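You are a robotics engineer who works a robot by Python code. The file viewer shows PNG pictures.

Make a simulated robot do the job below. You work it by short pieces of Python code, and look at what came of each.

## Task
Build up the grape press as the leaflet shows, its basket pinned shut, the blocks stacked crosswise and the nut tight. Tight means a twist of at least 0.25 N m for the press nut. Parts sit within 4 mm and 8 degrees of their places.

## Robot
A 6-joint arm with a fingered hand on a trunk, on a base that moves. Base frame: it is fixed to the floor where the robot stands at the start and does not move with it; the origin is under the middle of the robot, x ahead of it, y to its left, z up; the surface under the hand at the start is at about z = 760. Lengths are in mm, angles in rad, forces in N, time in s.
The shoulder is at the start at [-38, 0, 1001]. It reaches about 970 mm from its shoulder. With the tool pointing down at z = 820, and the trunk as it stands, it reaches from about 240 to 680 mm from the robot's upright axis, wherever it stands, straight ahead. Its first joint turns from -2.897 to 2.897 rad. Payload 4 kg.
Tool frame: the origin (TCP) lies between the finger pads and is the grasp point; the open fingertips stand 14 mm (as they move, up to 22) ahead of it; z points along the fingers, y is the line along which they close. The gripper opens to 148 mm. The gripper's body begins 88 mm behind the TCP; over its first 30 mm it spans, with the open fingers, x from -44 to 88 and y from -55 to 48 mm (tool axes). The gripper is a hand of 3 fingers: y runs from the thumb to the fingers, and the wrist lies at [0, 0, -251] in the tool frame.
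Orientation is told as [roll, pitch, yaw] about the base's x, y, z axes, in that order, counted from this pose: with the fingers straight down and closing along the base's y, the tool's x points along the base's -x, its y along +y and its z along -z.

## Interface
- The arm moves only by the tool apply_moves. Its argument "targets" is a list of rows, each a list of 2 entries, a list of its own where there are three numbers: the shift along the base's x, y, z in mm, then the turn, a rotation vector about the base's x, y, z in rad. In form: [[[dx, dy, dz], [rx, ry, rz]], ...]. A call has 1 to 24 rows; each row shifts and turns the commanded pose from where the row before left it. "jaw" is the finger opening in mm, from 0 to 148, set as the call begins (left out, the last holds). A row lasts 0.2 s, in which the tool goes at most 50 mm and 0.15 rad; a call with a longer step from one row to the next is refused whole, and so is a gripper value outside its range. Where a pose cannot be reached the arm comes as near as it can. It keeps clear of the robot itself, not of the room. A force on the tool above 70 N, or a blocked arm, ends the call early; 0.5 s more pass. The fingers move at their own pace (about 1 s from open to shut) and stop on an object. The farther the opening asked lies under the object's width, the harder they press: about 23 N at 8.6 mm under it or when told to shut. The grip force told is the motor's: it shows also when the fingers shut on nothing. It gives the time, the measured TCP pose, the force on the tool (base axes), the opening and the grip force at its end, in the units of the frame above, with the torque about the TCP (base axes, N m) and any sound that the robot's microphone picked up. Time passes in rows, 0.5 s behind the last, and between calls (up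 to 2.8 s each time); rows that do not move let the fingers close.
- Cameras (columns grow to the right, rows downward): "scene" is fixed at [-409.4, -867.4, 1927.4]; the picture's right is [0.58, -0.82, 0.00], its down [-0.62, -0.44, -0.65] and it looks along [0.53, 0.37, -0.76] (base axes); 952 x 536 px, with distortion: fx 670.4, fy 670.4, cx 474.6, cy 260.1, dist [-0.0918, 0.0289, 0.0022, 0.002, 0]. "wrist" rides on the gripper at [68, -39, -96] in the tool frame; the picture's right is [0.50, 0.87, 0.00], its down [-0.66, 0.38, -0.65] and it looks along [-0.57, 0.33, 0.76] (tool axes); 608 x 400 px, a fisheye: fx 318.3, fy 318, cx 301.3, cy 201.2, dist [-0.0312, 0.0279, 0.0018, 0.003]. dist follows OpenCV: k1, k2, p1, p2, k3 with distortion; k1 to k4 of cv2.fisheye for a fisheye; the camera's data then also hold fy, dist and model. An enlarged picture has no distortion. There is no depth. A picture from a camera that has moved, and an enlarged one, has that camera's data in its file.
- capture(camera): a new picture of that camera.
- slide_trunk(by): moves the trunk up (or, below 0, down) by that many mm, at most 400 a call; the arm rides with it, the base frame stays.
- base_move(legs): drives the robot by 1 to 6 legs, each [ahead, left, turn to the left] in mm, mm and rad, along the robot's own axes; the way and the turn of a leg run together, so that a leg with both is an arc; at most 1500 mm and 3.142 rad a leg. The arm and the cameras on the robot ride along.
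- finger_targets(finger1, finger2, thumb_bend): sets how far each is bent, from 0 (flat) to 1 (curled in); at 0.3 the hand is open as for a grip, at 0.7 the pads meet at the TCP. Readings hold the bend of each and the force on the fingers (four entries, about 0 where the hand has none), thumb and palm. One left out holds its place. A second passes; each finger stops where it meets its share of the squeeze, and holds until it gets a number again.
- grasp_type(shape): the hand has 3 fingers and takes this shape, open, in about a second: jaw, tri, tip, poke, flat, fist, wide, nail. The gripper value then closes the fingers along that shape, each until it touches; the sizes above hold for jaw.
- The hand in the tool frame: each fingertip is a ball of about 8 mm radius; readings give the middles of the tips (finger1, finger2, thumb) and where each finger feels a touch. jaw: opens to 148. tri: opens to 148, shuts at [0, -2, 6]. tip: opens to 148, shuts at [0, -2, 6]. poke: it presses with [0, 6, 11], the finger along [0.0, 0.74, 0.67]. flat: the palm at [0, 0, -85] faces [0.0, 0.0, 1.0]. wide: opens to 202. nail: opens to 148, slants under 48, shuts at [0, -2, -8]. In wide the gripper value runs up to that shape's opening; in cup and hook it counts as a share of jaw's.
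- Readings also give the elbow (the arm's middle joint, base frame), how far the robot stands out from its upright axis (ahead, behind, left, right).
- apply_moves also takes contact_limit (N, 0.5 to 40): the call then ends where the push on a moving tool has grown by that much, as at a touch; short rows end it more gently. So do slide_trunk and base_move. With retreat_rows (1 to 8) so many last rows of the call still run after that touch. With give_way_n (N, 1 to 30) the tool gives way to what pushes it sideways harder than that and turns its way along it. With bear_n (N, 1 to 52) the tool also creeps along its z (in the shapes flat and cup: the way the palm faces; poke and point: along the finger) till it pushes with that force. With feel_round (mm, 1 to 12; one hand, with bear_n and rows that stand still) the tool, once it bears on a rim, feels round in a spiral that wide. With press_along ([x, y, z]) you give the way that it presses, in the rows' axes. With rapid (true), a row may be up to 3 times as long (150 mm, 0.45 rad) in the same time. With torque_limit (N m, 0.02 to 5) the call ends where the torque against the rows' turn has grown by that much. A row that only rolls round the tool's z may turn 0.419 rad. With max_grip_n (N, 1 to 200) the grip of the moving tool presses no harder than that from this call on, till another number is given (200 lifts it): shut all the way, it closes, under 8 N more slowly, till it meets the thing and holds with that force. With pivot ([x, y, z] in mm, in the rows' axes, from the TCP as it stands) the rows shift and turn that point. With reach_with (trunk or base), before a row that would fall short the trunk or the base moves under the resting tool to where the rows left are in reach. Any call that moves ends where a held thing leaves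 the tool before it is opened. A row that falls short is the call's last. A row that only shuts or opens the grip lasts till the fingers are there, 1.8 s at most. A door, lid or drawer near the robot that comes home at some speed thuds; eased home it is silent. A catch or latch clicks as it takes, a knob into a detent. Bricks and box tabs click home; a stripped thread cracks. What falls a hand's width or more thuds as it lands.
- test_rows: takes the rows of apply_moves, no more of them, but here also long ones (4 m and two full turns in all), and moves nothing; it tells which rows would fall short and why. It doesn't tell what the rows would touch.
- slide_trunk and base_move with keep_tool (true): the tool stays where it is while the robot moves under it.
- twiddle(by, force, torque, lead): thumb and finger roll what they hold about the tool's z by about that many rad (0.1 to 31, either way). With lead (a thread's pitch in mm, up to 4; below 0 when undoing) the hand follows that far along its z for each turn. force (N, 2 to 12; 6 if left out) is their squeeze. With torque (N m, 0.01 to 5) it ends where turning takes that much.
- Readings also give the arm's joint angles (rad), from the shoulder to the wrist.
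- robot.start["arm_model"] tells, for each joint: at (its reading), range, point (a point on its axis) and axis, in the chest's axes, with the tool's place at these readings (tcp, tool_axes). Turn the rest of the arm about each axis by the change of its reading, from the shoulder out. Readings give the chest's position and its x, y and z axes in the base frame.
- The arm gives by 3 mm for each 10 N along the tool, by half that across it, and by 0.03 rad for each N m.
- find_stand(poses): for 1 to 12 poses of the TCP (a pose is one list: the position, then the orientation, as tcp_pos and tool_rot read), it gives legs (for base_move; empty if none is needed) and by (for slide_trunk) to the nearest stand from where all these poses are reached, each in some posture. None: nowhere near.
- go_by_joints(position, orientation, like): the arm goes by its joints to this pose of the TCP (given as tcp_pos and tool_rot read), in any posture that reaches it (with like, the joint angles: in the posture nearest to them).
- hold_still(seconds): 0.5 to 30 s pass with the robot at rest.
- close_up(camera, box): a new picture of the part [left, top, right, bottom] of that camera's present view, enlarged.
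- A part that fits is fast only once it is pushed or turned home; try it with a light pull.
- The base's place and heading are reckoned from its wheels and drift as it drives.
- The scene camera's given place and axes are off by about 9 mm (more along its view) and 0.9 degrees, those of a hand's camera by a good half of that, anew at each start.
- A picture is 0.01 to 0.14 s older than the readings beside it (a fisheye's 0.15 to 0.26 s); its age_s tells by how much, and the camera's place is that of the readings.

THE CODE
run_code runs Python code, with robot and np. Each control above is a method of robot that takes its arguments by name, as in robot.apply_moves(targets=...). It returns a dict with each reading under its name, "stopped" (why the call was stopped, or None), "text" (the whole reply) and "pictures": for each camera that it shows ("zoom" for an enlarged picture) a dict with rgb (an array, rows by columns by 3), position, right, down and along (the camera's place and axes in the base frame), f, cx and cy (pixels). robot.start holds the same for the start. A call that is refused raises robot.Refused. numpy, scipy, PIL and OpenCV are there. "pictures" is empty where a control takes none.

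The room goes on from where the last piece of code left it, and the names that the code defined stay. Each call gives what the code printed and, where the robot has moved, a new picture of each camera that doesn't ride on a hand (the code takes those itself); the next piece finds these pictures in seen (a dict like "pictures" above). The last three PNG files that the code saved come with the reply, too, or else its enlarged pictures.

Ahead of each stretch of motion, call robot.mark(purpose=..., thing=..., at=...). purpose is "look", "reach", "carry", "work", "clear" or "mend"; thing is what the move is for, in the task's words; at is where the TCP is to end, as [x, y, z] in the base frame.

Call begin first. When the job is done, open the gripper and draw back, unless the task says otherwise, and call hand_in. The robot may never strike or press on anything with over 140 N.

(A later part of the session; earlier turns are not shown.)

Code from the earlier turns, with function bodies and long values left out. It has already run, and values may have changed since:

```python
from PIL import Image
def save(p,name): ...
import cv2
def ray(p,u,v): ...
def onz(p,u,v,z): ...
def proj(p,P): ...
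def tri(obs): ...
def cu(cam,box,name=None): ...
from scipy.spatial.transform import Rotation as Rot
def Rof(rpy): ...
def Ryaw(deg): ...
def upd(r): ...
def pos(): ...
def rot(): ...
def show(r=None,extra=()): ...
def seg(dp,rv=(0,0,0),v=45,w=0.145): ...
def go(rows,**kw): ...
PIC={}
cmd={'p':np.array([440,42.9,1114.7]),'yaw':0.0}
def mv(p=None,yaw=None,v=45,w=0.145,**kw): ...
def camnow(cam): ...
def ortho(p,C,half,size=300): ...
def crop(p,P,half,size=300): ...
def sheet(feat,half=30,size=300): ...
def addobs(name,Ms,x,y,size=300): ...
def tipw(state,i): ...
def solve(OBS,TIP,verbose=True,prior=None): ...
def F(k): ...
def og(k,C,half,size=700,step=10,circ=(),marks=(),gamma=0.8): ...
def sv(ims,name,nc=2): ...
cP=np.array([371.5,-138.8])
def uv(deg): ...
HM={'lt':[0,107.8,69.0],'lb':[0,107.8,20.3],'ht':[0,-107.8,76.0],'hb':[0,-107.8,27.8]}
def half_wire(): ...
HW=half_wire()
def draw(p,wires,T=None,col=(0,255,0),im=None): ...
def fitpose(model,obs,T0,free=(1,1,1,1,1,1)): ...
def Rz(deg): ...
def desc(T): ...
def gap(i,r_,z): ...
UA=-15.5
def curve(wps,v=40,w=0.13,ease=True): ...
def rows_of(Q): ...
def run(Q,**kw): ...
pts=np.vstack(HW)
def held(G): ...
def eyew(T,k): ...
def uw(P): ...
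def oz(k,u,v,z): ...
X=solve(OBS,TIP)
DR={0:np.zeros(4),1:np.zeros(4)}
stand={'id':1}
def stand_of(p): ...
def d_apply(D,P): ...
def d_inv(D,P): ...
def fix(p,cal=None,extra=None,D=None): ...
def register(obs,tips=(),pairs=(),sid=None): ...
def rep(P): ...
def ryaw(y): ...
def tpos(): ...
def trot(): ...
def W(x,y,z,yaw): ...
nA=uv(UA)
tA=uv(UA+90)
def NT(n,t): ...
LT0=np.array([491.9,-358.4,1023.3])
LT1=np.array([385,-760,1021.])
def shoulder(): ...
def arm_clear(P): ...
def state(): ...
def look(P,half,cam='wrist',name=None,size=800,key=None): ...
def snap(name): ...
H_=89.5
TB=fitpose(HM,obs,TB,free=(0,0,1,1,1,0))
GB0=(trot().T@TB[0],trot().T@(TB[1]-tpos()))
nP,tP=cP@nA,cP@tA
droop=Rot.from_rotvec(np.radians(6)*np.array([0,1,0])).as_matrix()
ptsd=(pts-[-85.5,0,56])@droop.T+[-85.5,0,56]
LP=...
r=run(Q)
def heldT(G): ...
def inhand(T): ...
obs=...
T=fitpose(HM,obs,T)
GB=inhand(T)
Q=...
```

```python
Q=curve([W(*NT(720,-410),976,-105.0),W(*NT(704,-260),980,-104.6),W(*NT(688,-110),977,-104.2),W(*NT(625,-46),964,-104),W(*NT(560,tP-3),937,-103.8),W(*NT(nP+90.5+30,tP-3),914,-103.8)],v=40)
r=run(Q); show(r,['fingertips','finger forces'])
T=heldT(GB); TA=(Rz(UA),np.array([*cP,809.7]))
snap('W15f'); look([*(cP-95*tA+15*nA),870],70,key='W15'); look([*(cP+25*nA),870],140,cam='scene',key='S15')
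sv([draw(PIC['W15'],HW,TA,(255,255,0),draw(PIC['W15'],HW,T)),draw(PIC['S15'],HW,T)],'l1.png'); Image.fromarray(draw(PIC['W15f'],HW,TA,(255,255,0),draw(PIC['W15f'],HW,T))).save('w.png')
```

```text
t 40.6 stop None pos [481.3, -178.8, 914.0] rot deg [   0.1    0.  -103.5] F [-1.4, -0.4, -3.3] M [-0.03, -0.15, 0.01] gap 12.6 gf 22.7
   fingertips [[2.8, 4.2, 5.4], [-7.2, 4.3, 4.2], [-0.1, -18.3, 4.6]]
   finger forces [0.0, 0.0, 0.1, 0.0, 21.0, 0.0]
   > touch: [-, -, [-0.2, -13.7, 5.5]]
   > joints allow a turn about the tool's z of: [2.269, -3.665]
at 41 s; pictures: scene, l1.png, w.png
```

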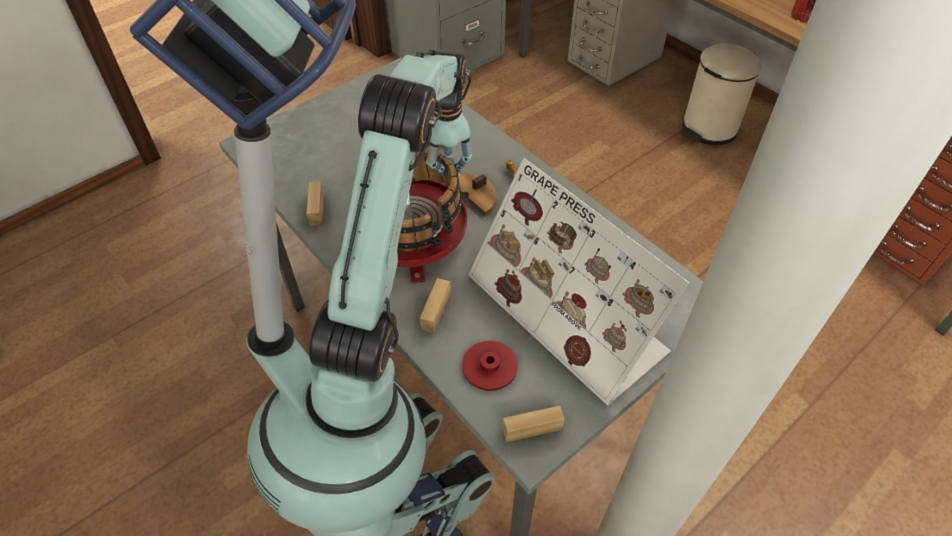

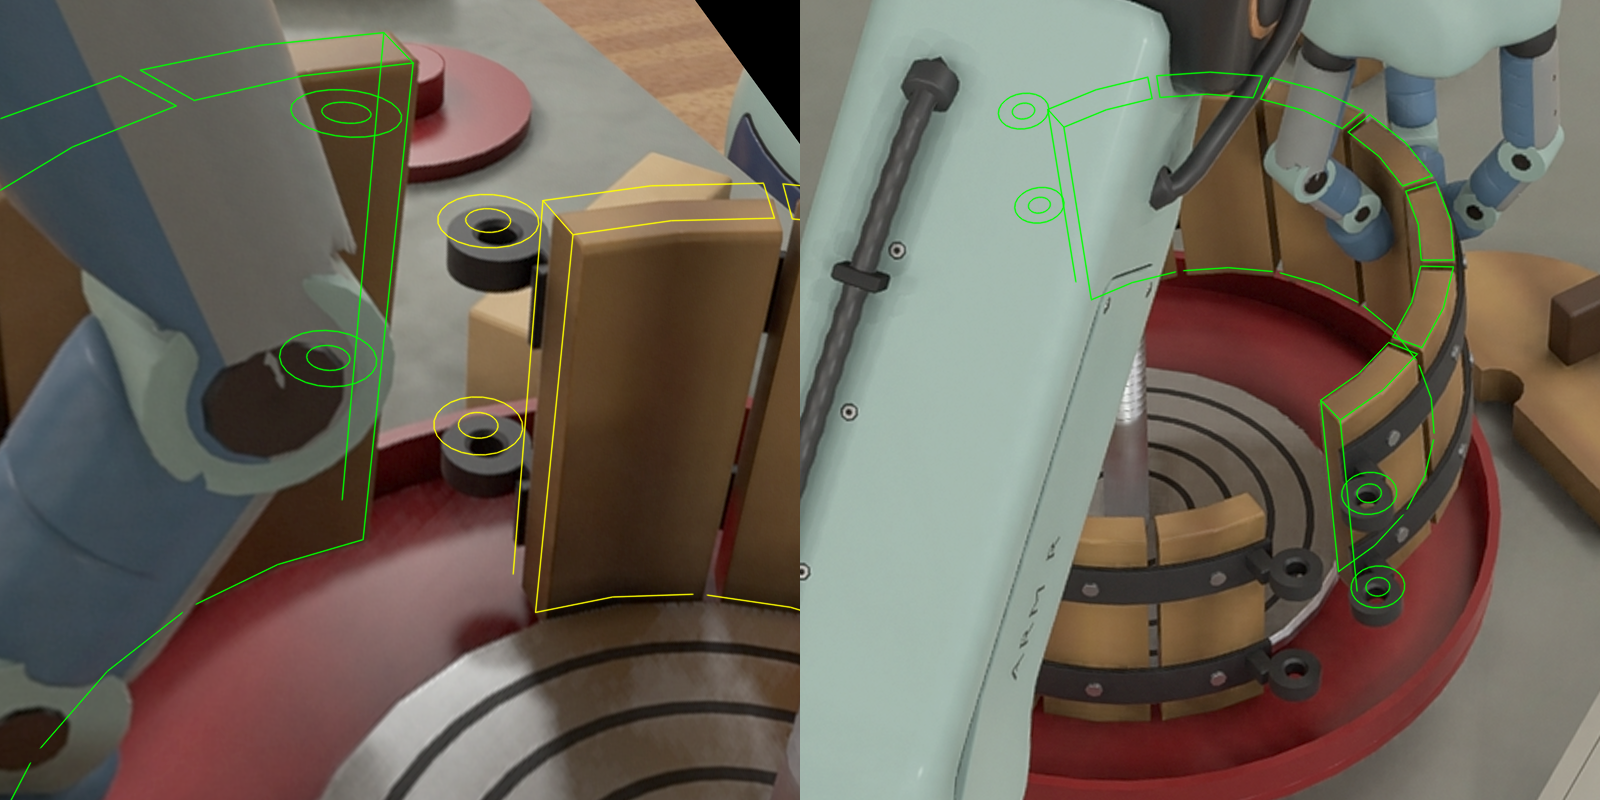

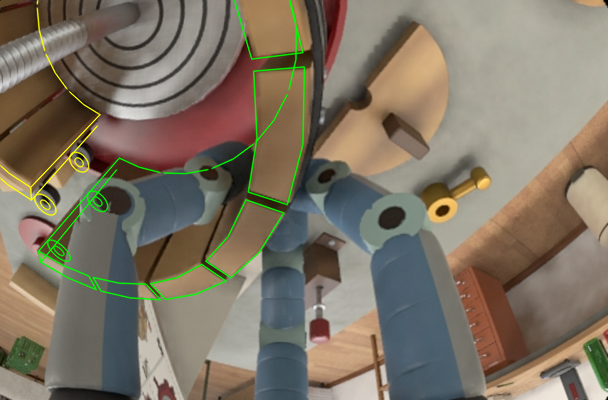

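```python
look(X['nut'],25,key='W15nut',size=400); look(X['screw'],25,key='W15screw',size=400); look(X['disc'],40,key='W15disc',size=400); look(X['pin1'],25,key='W15pin',size=400)
def mark(k,P):
    im=PIC[k]['rgb'].copy(); c=proj(F(k),P)[0]; cv2.drawMarker(im,(int(c[0]),int(c[1])),(0,255,0),0,10,1); return im
sv([mark('W15nut',X['nut']),mark('W15screw',X['screw']),mark('W15disc',X['disc']),mark('W15pin',X['pin1'])],'l1.png',4)
```

```text
at 41 s; pictures: l1.png
```

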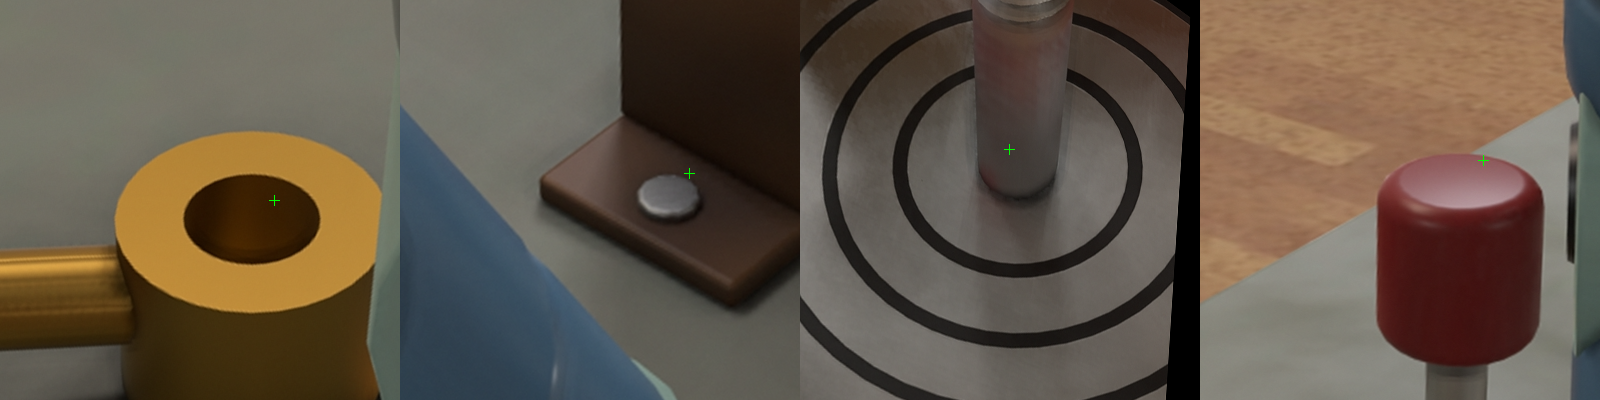

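```python
print(DR[1])
REG15=[('nut','W15nut',252,218),('screw','W15screw',269,193),('disc','W15disc',218,163),('pin1','W15pin',262,182),('Aht','W15',492,228),(X['Aht']-[0,0,48.2],'W15',484,437)]
register(REG15)
T=heldT(GB)
look(T[1]+[40,-10,60],110,key='W15b')
obs=[('lt','S15',567,495),('lb','S15',576,592),([*(80*uv(91)),H_],'W15',418,66),([*(80*uv(91)),1],'W15',369,543),(gap(1,91,H_),'S15',618,353),(gap(2,91,H_),'S15',655,264),(gap(2,80,1),'S15',562,304),(gap(4,80,1),'S15',381,270),(gap(3,80,1),'S15',477,271)]
sv([draw(PIC['W15b'],HW,T),draw(PIC['S15'],HW,T)],'l1.png')
```

```text
[ 2.98934122  5.60176631 -0.56824522 -0.29467565]
drift [ 1.77  3.42  0.93 -0.49] resid [0.5 0.1 0.6 0.5 1.  0.2 0.5]
at 41 s; pictures: l1.png
```

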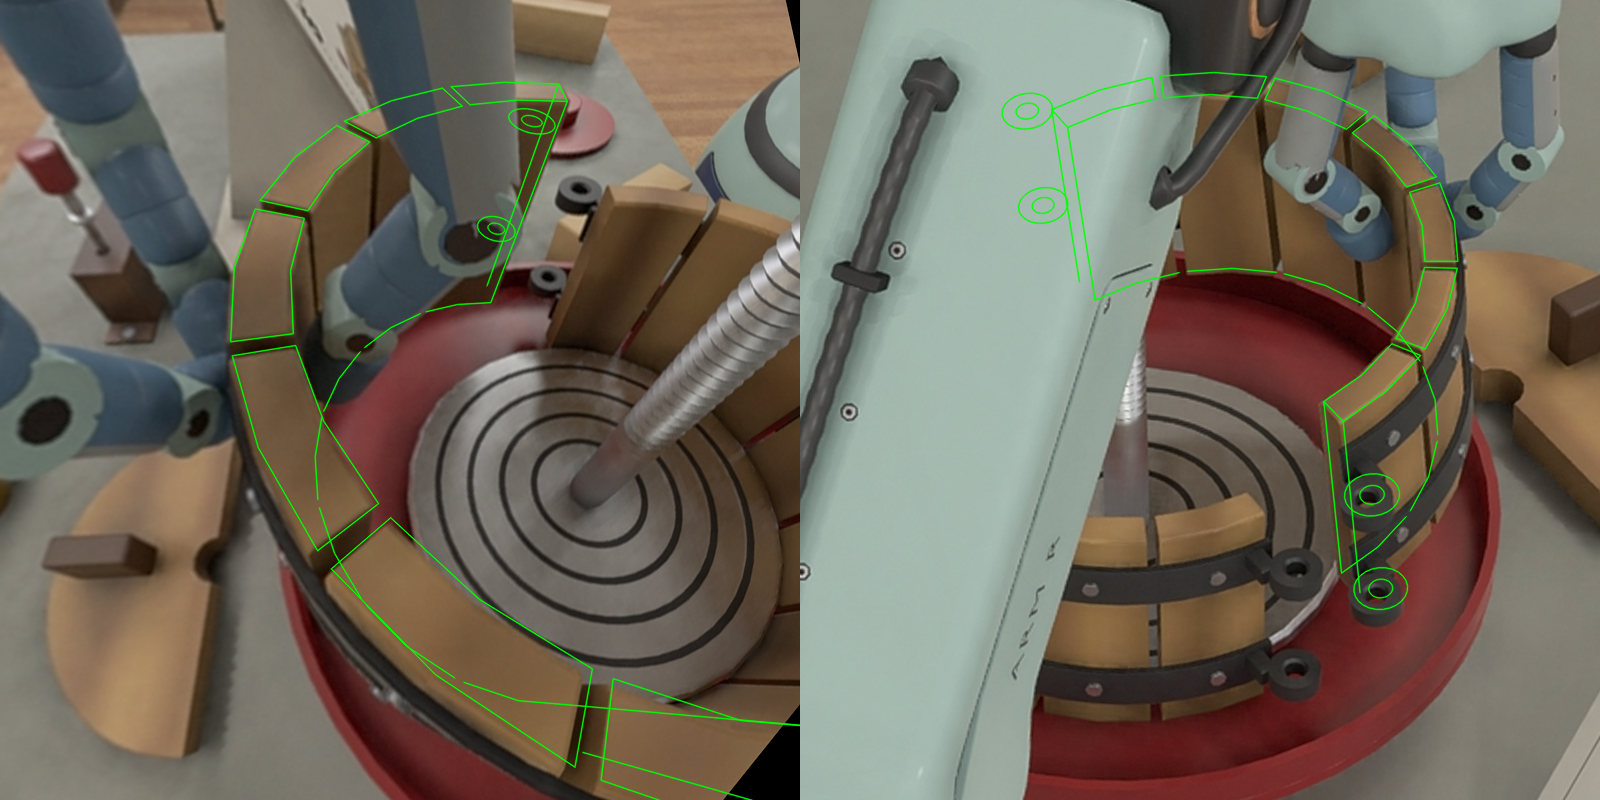

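```python
obs+=[(gap(3,91,H_),'W15b',258,205),(gap(4,91,H_),'W15b',229,348),(gap(4,80,H_),'W15b',294,341),(gap(5,91,H_),'W15b',322,569),(gap(5,80,H_),'W15b',383,518),(gap(6,80,H_),'W15b',596,682),(gap(6,91,H_),'W15b',578,782)]
T=fitpose(HM,obs,T); desc(T); GB=inhand(T); print(uw(T[1]),uw(tpos()),GB[1])
for k in HM: print(k,uw(eyew(T,k)).round(1),eyew(T,k)[2].round(1))
print('apex bottom',uw(T[0]@[-91,0,0]+T[1]))
```

```text
resid [ 7.9 19.5 11.8 21.7  8.2  5.3 31.4 29.7 19.5 10.9  5.4  4.3  0.8  4.5 19.1 19.4]
  at [ 388.3 -123.6  875.2] ZYX deg [173.29  -7.47 -18.54]
[12.08891824 19.09498672] [118.47401605  -5.83260937] [  27.65864763 -105.78728078   39.55347913]
lt [  35.1 -103. ] 906.0
lb [ 26.8 -88.6] 860.3
ht [13.8 98.3] 980.6
hb [  5.6 112.6] 935.3
apex bottom [101.25556065  32.88649892]
at 41 s; pictures: none, as the robot has not moved
```

```python
obs[6]=(gap(4,80,1),'S15',562,304); obs[7]=(gap(6,80,1),'S15',381,270); obs[8]=(gap(5,80,1),'S15',477,271)
T=fitpose(HM,obs,(Rz(164.5),np.array([*(cP+35*nA),842]))); desc(T); GB=inhand(T); print(uw(T[1]),uw(tpos()),GB[1])
for k in HM: print(k,uw(eyew(T,k)).round(1),eyew(T,k)[2].round(1))
print('apex bottom',uw(T[0]@[-91,0,0]+T[1]))
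sv([draw(PIC['W15b'],HW,T),draw(PIC['S15'],HW,T)],'l1.png')
```

```text
resid [0.1 1.  0.4 0.3 0.5 0.4 0.3 0.4 0.6 0.6 0.7 0.4 0.6 0.4 0.5 0.7]
  at [ 402.  -150.6  843.2] ZYX deg [163.46   5.92  -0.7 ]
[32.56895389 -3.21981112] [118.47401605  -5.83260937] [  4.8239068  -85.95258528  71.55564321]
lt [  23.6 -111.7] 910.5
lb [  28.6 -111.2] 862.1
ht [ 26.5 103.8] 920.1
hb [ 31.5 104.3] 872.2
apex bottom [123.06786053  -4.86684611]
at 41 s; pictures: l1.png
```

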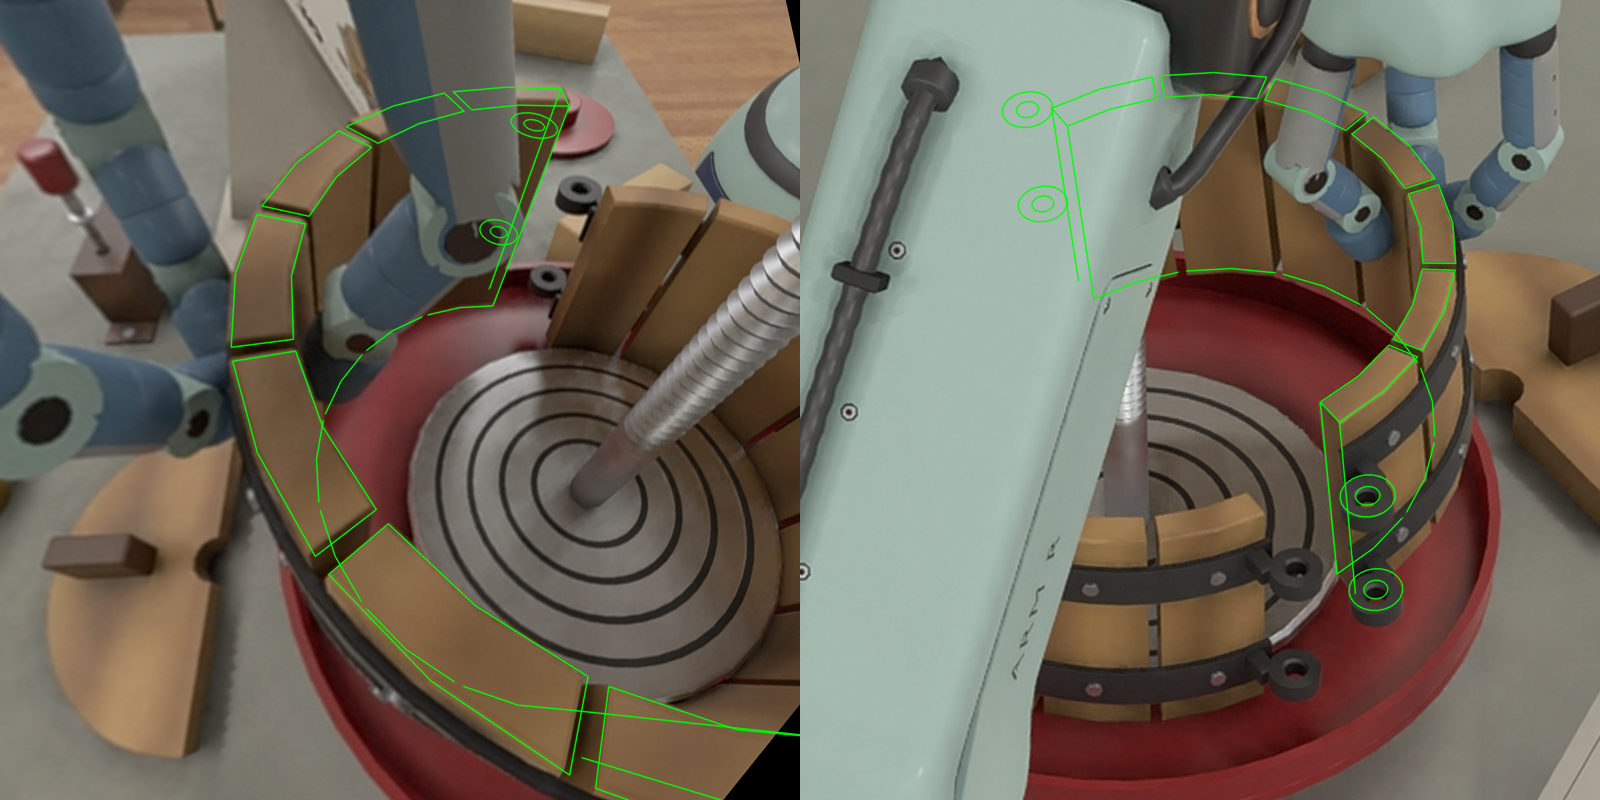

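```python
def shift(dn=0,dt=0,dz=0,dyaw=0,v=20,**kw):
    d=Rz(-DR[stand['id']][3])@np.array([*NT(dn,dt),dz])
    return mv(cmd['p']+d,cmd['yaw']+dyaw,v=v,**kw)
print(cmd,pos())
r=shift(-2.5,4.8,-27,1.0,v=14); show(r)
r=shift(0,0,-17.5,v=4,contact_limit=7); show(r)
r=upd(robot.hold_still(seconds=0.5)); show(r); print(tpos())
TB=(Rz(UA+180),np.array([*(cP+25*nA),809.7]))
def views(tag,T):
    snap('W%df'%tag); look([*(cP-95*tA+10*nA),860],70,key='W%d'%tag); look([*(cP+15*nA),860],140,cam='scene',key='S%d'%tag); look(T[1]+[40,-10,60],110,key='W%db'%tag); look([*(cP-100*tA+8*nA),855],55,cam='scene',key='S%de'%tag)
    sv([draw(PIC['W%db'%tag],HW,T),draw(PIC['S%d'%tag],HW,T),draw(PIC['W%d'%tag],HW,T),PIC['S%de'%tag]['rgb']],'l1.png')
views(16,TB)
```

```text
{'p': array([ 483.20554226, -179.06535333,  914.56824522]), 'yaw': np.float64(-103.50532435012936)} [ 481.3 -178.8  914. ]
t 41.4 stop None pos [481.6, -173.1, 887.3] rot deg [   0.1    0.2 -102.8] F [0.9, -0.8, -4.0] M [-0.05, -0.13, -0.01] gap 12.6 gf 23.0
   > touch: [-, -, [-0.3, -13.8, 4.9]]
   > joints allow a turn about the tool's z of: [2.269, -3.665]
t 42.8 stop None pos [482.0, -174.5, 872.6] rot deg [  -0.2    0.3 -102.7] F [0.6, 0.0, 0.1] M [0.04, 0.03, 0.04] gap 12.3 gf 22.7
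   > touch: [-, -, [0.5, -13.2, 4.7]]
   > joints allow a turn about the tool's z of: [2.269, -3.665]
t 43.3 stop None pos [482.0, -174.5, 872.6] rot deg [  -0.2    0.3 -102.8] F [0.2, 0.2, 0.1] M [0.01, 0.08, 0.05] gap 12.3 gf 23.0
   > mean force: [0.04, 0.13, 0.15]
   > touch: [-, -, [0.2, -13.1, 5.0]]
[ 484.8432995  -171.78744083  873.53307856]
at 43 s; pictures: scene, l1.png
```

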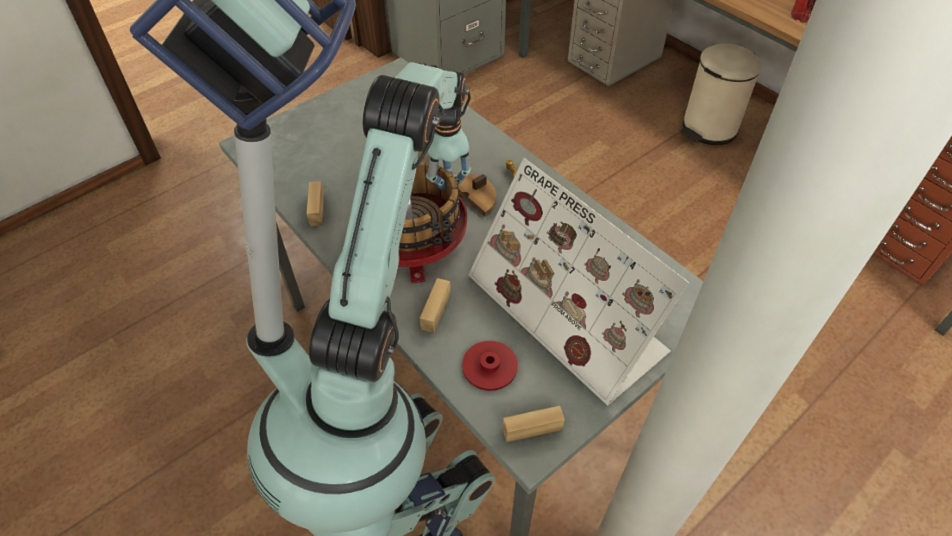

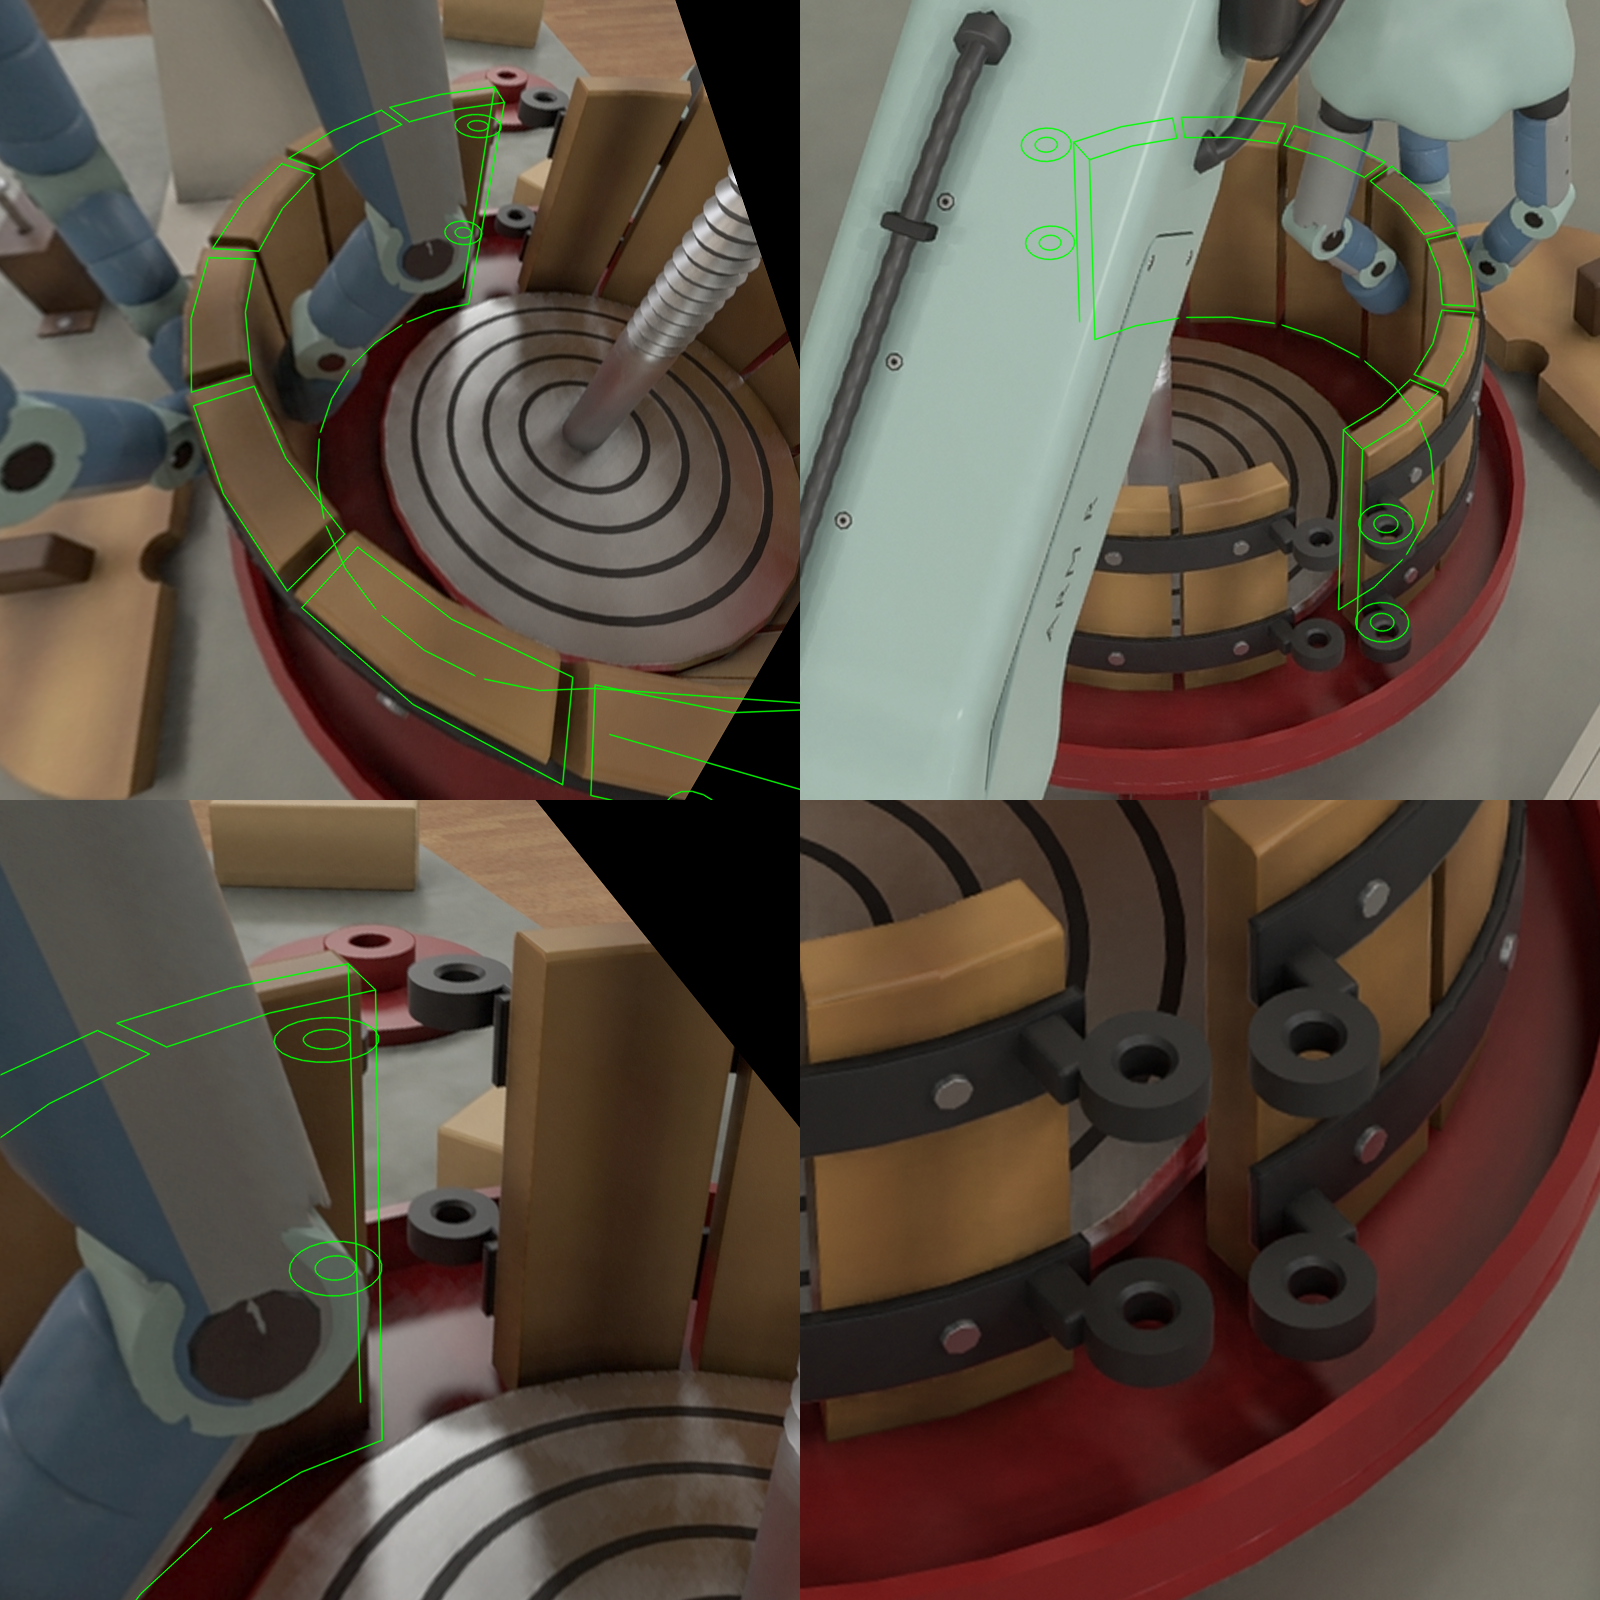

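```python
look([*(cP+100*tA),860],70,cam='scene',key='tmp')
Aht=oz('S16e',346,258,809.7+76); Ahb=oz('S16e',350,506,809.7+27.8); print('A right eyes',uw(Aht),uw(Ahb))
print('B right eyes',uw(oz('S16e',515,234,809.7+69)),uw(oz('S16e',513,480,809.7+20.3)))
TAf=fitpose(HM,[('ht','S10',593,518),('hb','S10',589,619),('ht','W10',601,102),('lt','W10',206,658),('lb','W10',263,677)],TA,free=(0,0,1,1,1,0)); desc(TAf)
for k in HM: print('A',k,uw(eyew(TAf,k)).round(1))
look(X['disc'],45,key='W16disc',size=500)
Image.fromarray(mark('W16disc',X['disc'])).save('l1.png')
```

```text
A right eyes [  -0.16921697 -106.49854233] [  -0.93014671 -107.87544804]
B right eyes [  24.69484082 -110.88209128] [  24.02632982 -111.66655799]
resid [0.1 0.2 0.2 0.7 0.7]
  at [ 371.7 -139.1  809.7] ZYX deg [-15.88   0.     0.  ]
A lt [  1.  107.6]
A lb [  1.  107.6]
A ht [  -0.4 -108. ]
A hb [  -0.4 -108. ]
at 43 s; pictures: l1.png
```

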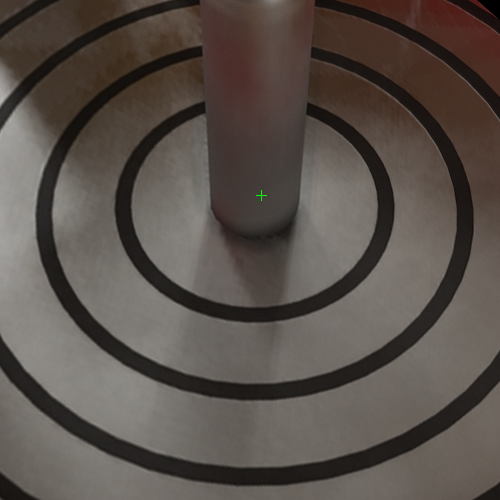

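```python
HM={'lt':[0,107.8,68.5],'lb':[0,107.8,20.0],'ht':[0,-107.8,76.2],'hb':[0,-107.8,27.7]}; HW=half_wire()
Dold=DR[1].copy()
register([('disc','W16disc',255,204),(eyew(TAf,'ht'),'W16',459,172),(eyew(TAf,'hb'),'W16',452,410),('screw','W16b',64,322),('plate','W16',369,140)])
obsW=[([*(80*uv(91)),H_],'W16',363,178),(gap(3,91,H_),'W16b',210,243),(gap(3,80,H_),'W16b',256,249),(gap(4,91,H_),'W16b',192,386),(gap(4,80,H_),'W16b',249,372),(gap(5,91,H_),'W16b',287,591),(gap(5,80,H_),'W16b',344,532),(gap(6,80,H_),'W16b',574,659),(gap(6,91,H_),'W16b',563,769)]
obsS=[('lt','S16e',515,234),('lb','S16e',513,480),(gap(6,80,1),'S16',383,319),(gap(5,80,1),'S16',480,324),(gap(4,80,1),'S16',565,360),(gap(1,91,H_),'S16',642,392),(gap(2,91,H_),'S16',678,311)]
for o_,fr in ((obsW,(0,0,1,1,1,1)),(obsS,(0,0,1,1,1,0)),(obsW+obsS,(0,0,1,1,1,0)),(obsW+obsS,(1,1,1,1,1,1))):
    T=fitpose(HM,o_,TB,fr); desc(T); print(uw(T[1]).round(1),[uw(eyew(T,k)).round(1) for k in ('lt','ht')])
print(uw(tpos()))
```

```text
drift [ 0.32  3.27  0.3  -0.47] resid [1.  0.9 0.6 0.3 0.5 0.2]
resid [0.8 0.8 0.5 0.7 0.3 0.9 0.8 0.5 0.4]
  at [ 394.1 -147.6  809.1] ZYX deg [164.5   0.    0. ]
[24.1 -2.5] [array([  24.1, -110.3]), array([ 24.1, 105.3])]
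resid [0.3 1.1 0.5 0.6 0.5 0.6 0.5]
  at [ 394.6 -147.7  809.7] ZYX deg [164.63   0.     0.  ]
[24.6 -2.4] [array([  24.9, -110.2]), array([ 24.4, 105.4])]
resid [0.2 1.1 1.  1.  0.6 0.8 0.7 0.7 0.7 0.4 1.  0.4 0.8 0.8 0.4 0.7]
  at [ 394.3 -147.7  809.7] ZYX deg [164.66   0.     0.  ]
[24.3 -2.5] [array([  24.6, -110.3]), array([ 24. , 105.3])]
resid [0.6 1.  0.9 0.9 0.4 0.7 0.7 0.8 0.8 0.5 0.8 0.6 0.7 0.4 0.4 0.8]
  at [ 394.7 -147.7  809.2] ZYX deg [164.7    0.35  -0.01]
[24.8 -2.4] [array([  24.7, -110.2]), array([ 23.9, 105.4])]
[116.62367599  -2.01732455]
at 43 s; pictures: none, as the robot has not moved
```

```python
robot.mark(purpose='work',thing='second basket half',at=[*rep([*(cP+92*nA),872]).round(1)])
rows=seg(Rz(-DR[1][3])@np.array([*NT(-3,1.7),0]),[0,0,np.radians(-0.5)],v=4)+seg(Rz(-DR[1][3])@np.array([*NT(-9,0),0]),v=3)
r=go(rows,contact_limit=4); cmd['p']=cmd['p']+np.sum([q[0] for q in rows],0); cmd['yaw']-=0.5; show(r)
TB=(Rz(164.12),np.array([*(cP+12.3*nA-0.2*tA),809.7]))
views(17,TB)
```

```text
t 44.5 stop stopped in row 3: the force on the tool changed by as much as was asked; the commanded pose now lies on the row's line, as far along as the tool got pos [477.9, -171.2, 872.2] rot deg [  -0.3    0.2 -103. ] F [-0.9, -0.5, 0.6] M [0.0, 0.03, 0.01] gap 12.2 gf 22.1
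   > touch: [-, -, [-0.3, -12.7, 4.7]]
   > joints allow a turn about the tool's z of: [2.269, -3.665]
   > stopped in row 3: the force on the tool changed by as much as was asked; the commanded pose now lies on the row's line, as far along as the tool got
at 44 s; pictures: scene, l1.png
```

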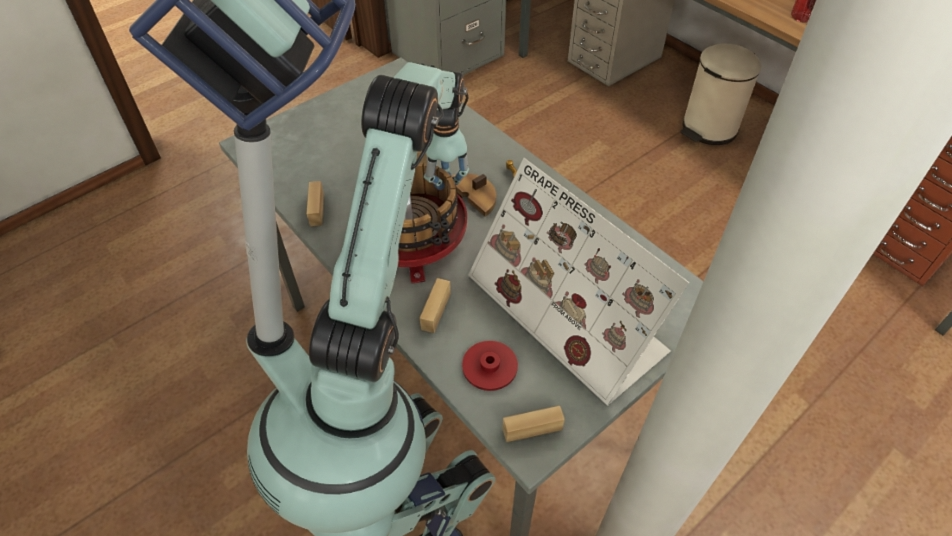

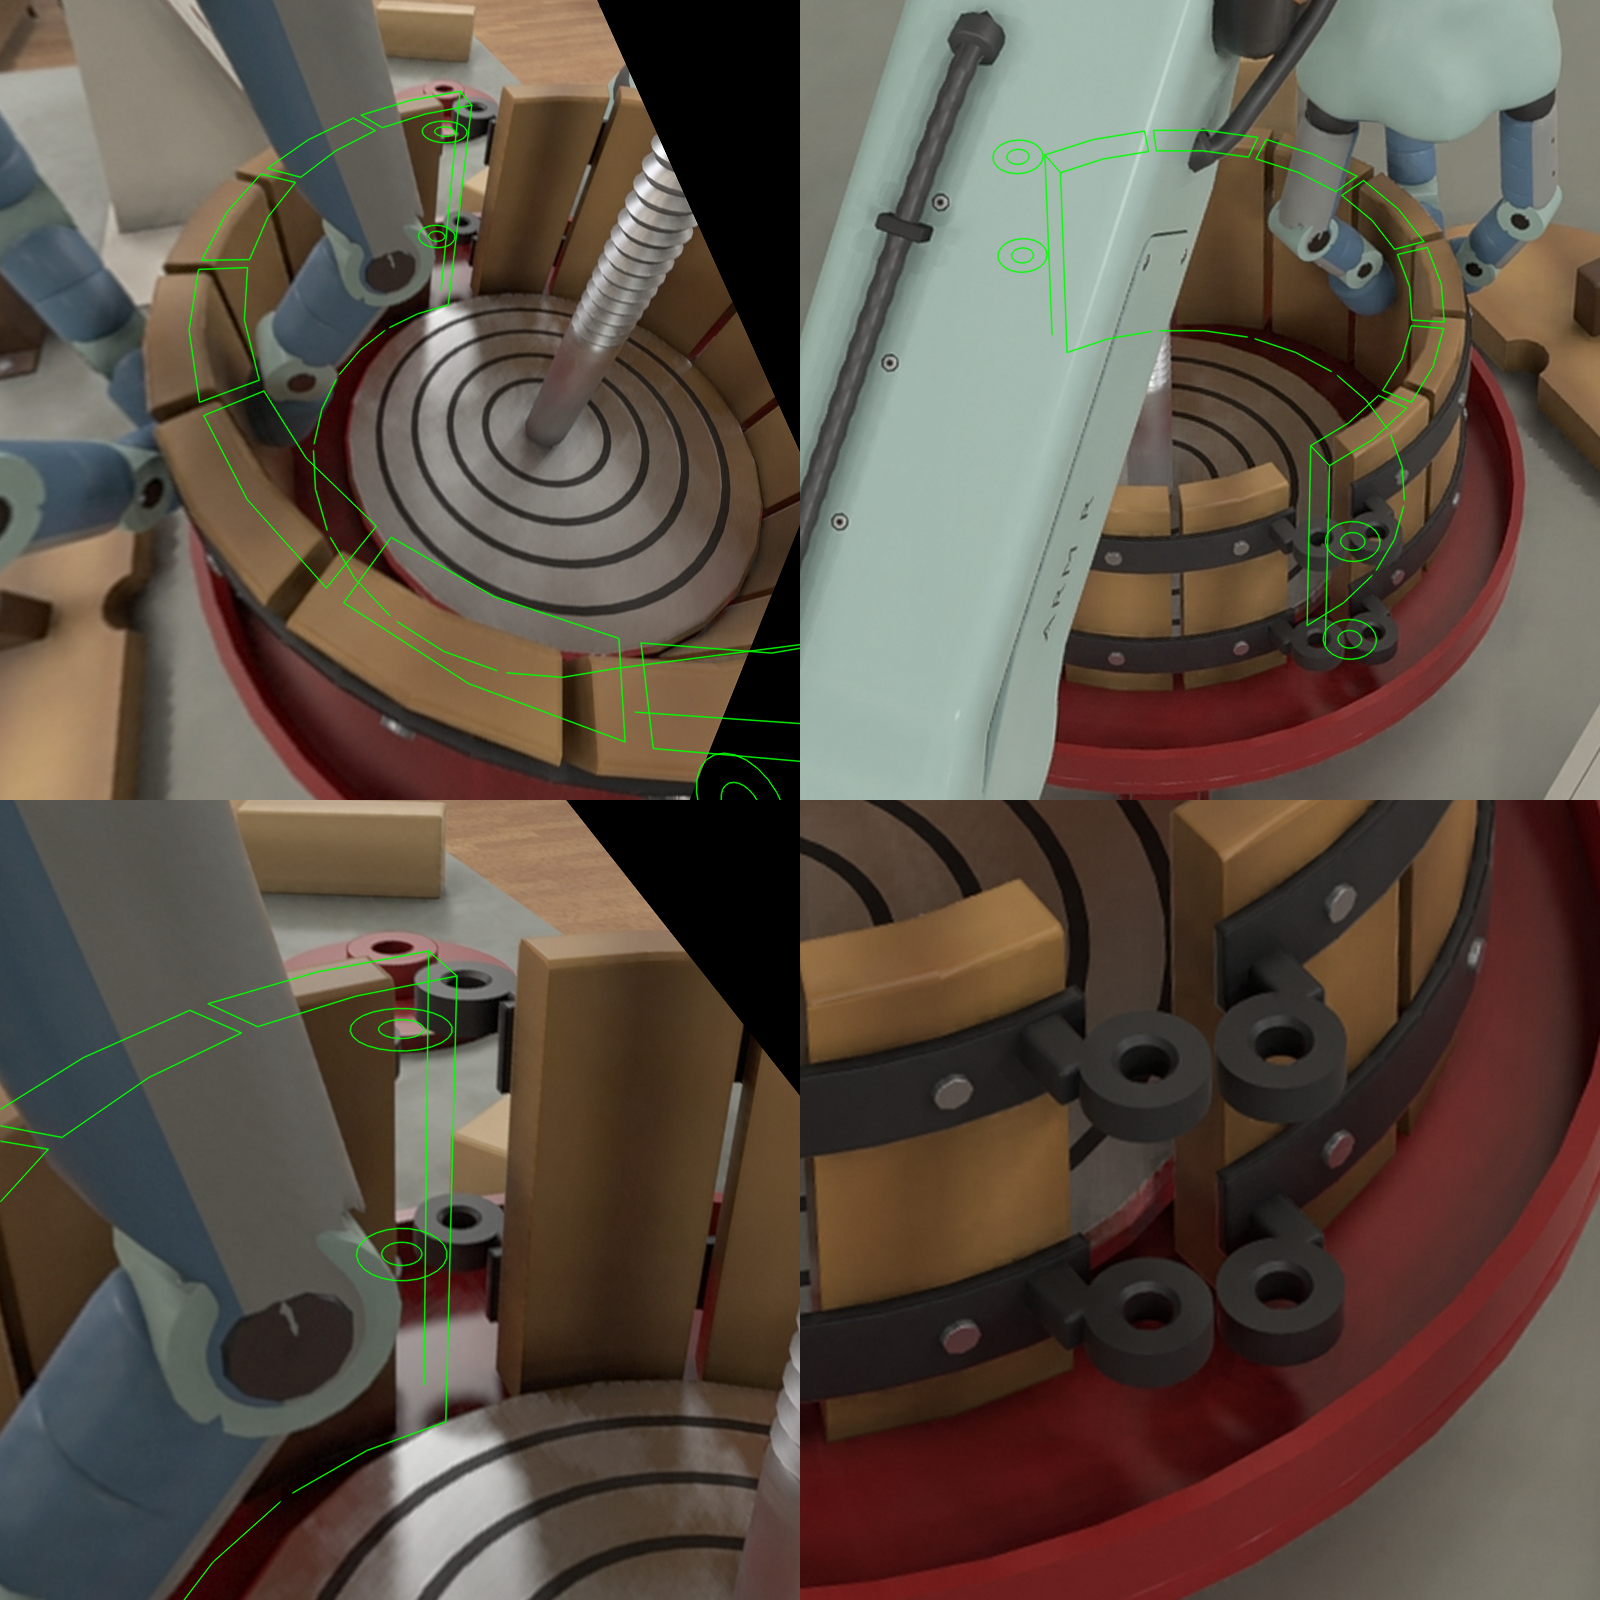

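```python
cmd['p']=cmd['p']+Rz(-DR[1][3])@np.array([*NT(7,0),0])
print('B right eyes',uw(oz('S17e',481,239,809.7+68.5)),uw(oz('S17e',480,486,809.7+20)))
r=shift(-9,0.3,0,v=3,contact_limit=9); show(r)
TB=(Rz(164.12),np.array([*(cP+11*nA-0.2*tA),809.7]))
views(18,TB)
```

```text
B right eyes [  20.696891   -108.56322247] [  19.819985   -109.67852459]
t 45.6 stop None pos [469.6, -167.6, 871.6] rot deg [  -0.2    0.2 -103. ] F [1.3, -0.1, -0.5] M [-0.01, 0.01, 0.02] gap 12.2 gf 22.9
   > touch: [-, -, [-0.3, -12.7, 5.0]]
   > joints allow a turn about the tool's z of: [2.269, -3.665]
at 46 s; pictures: scene, l1.png
```

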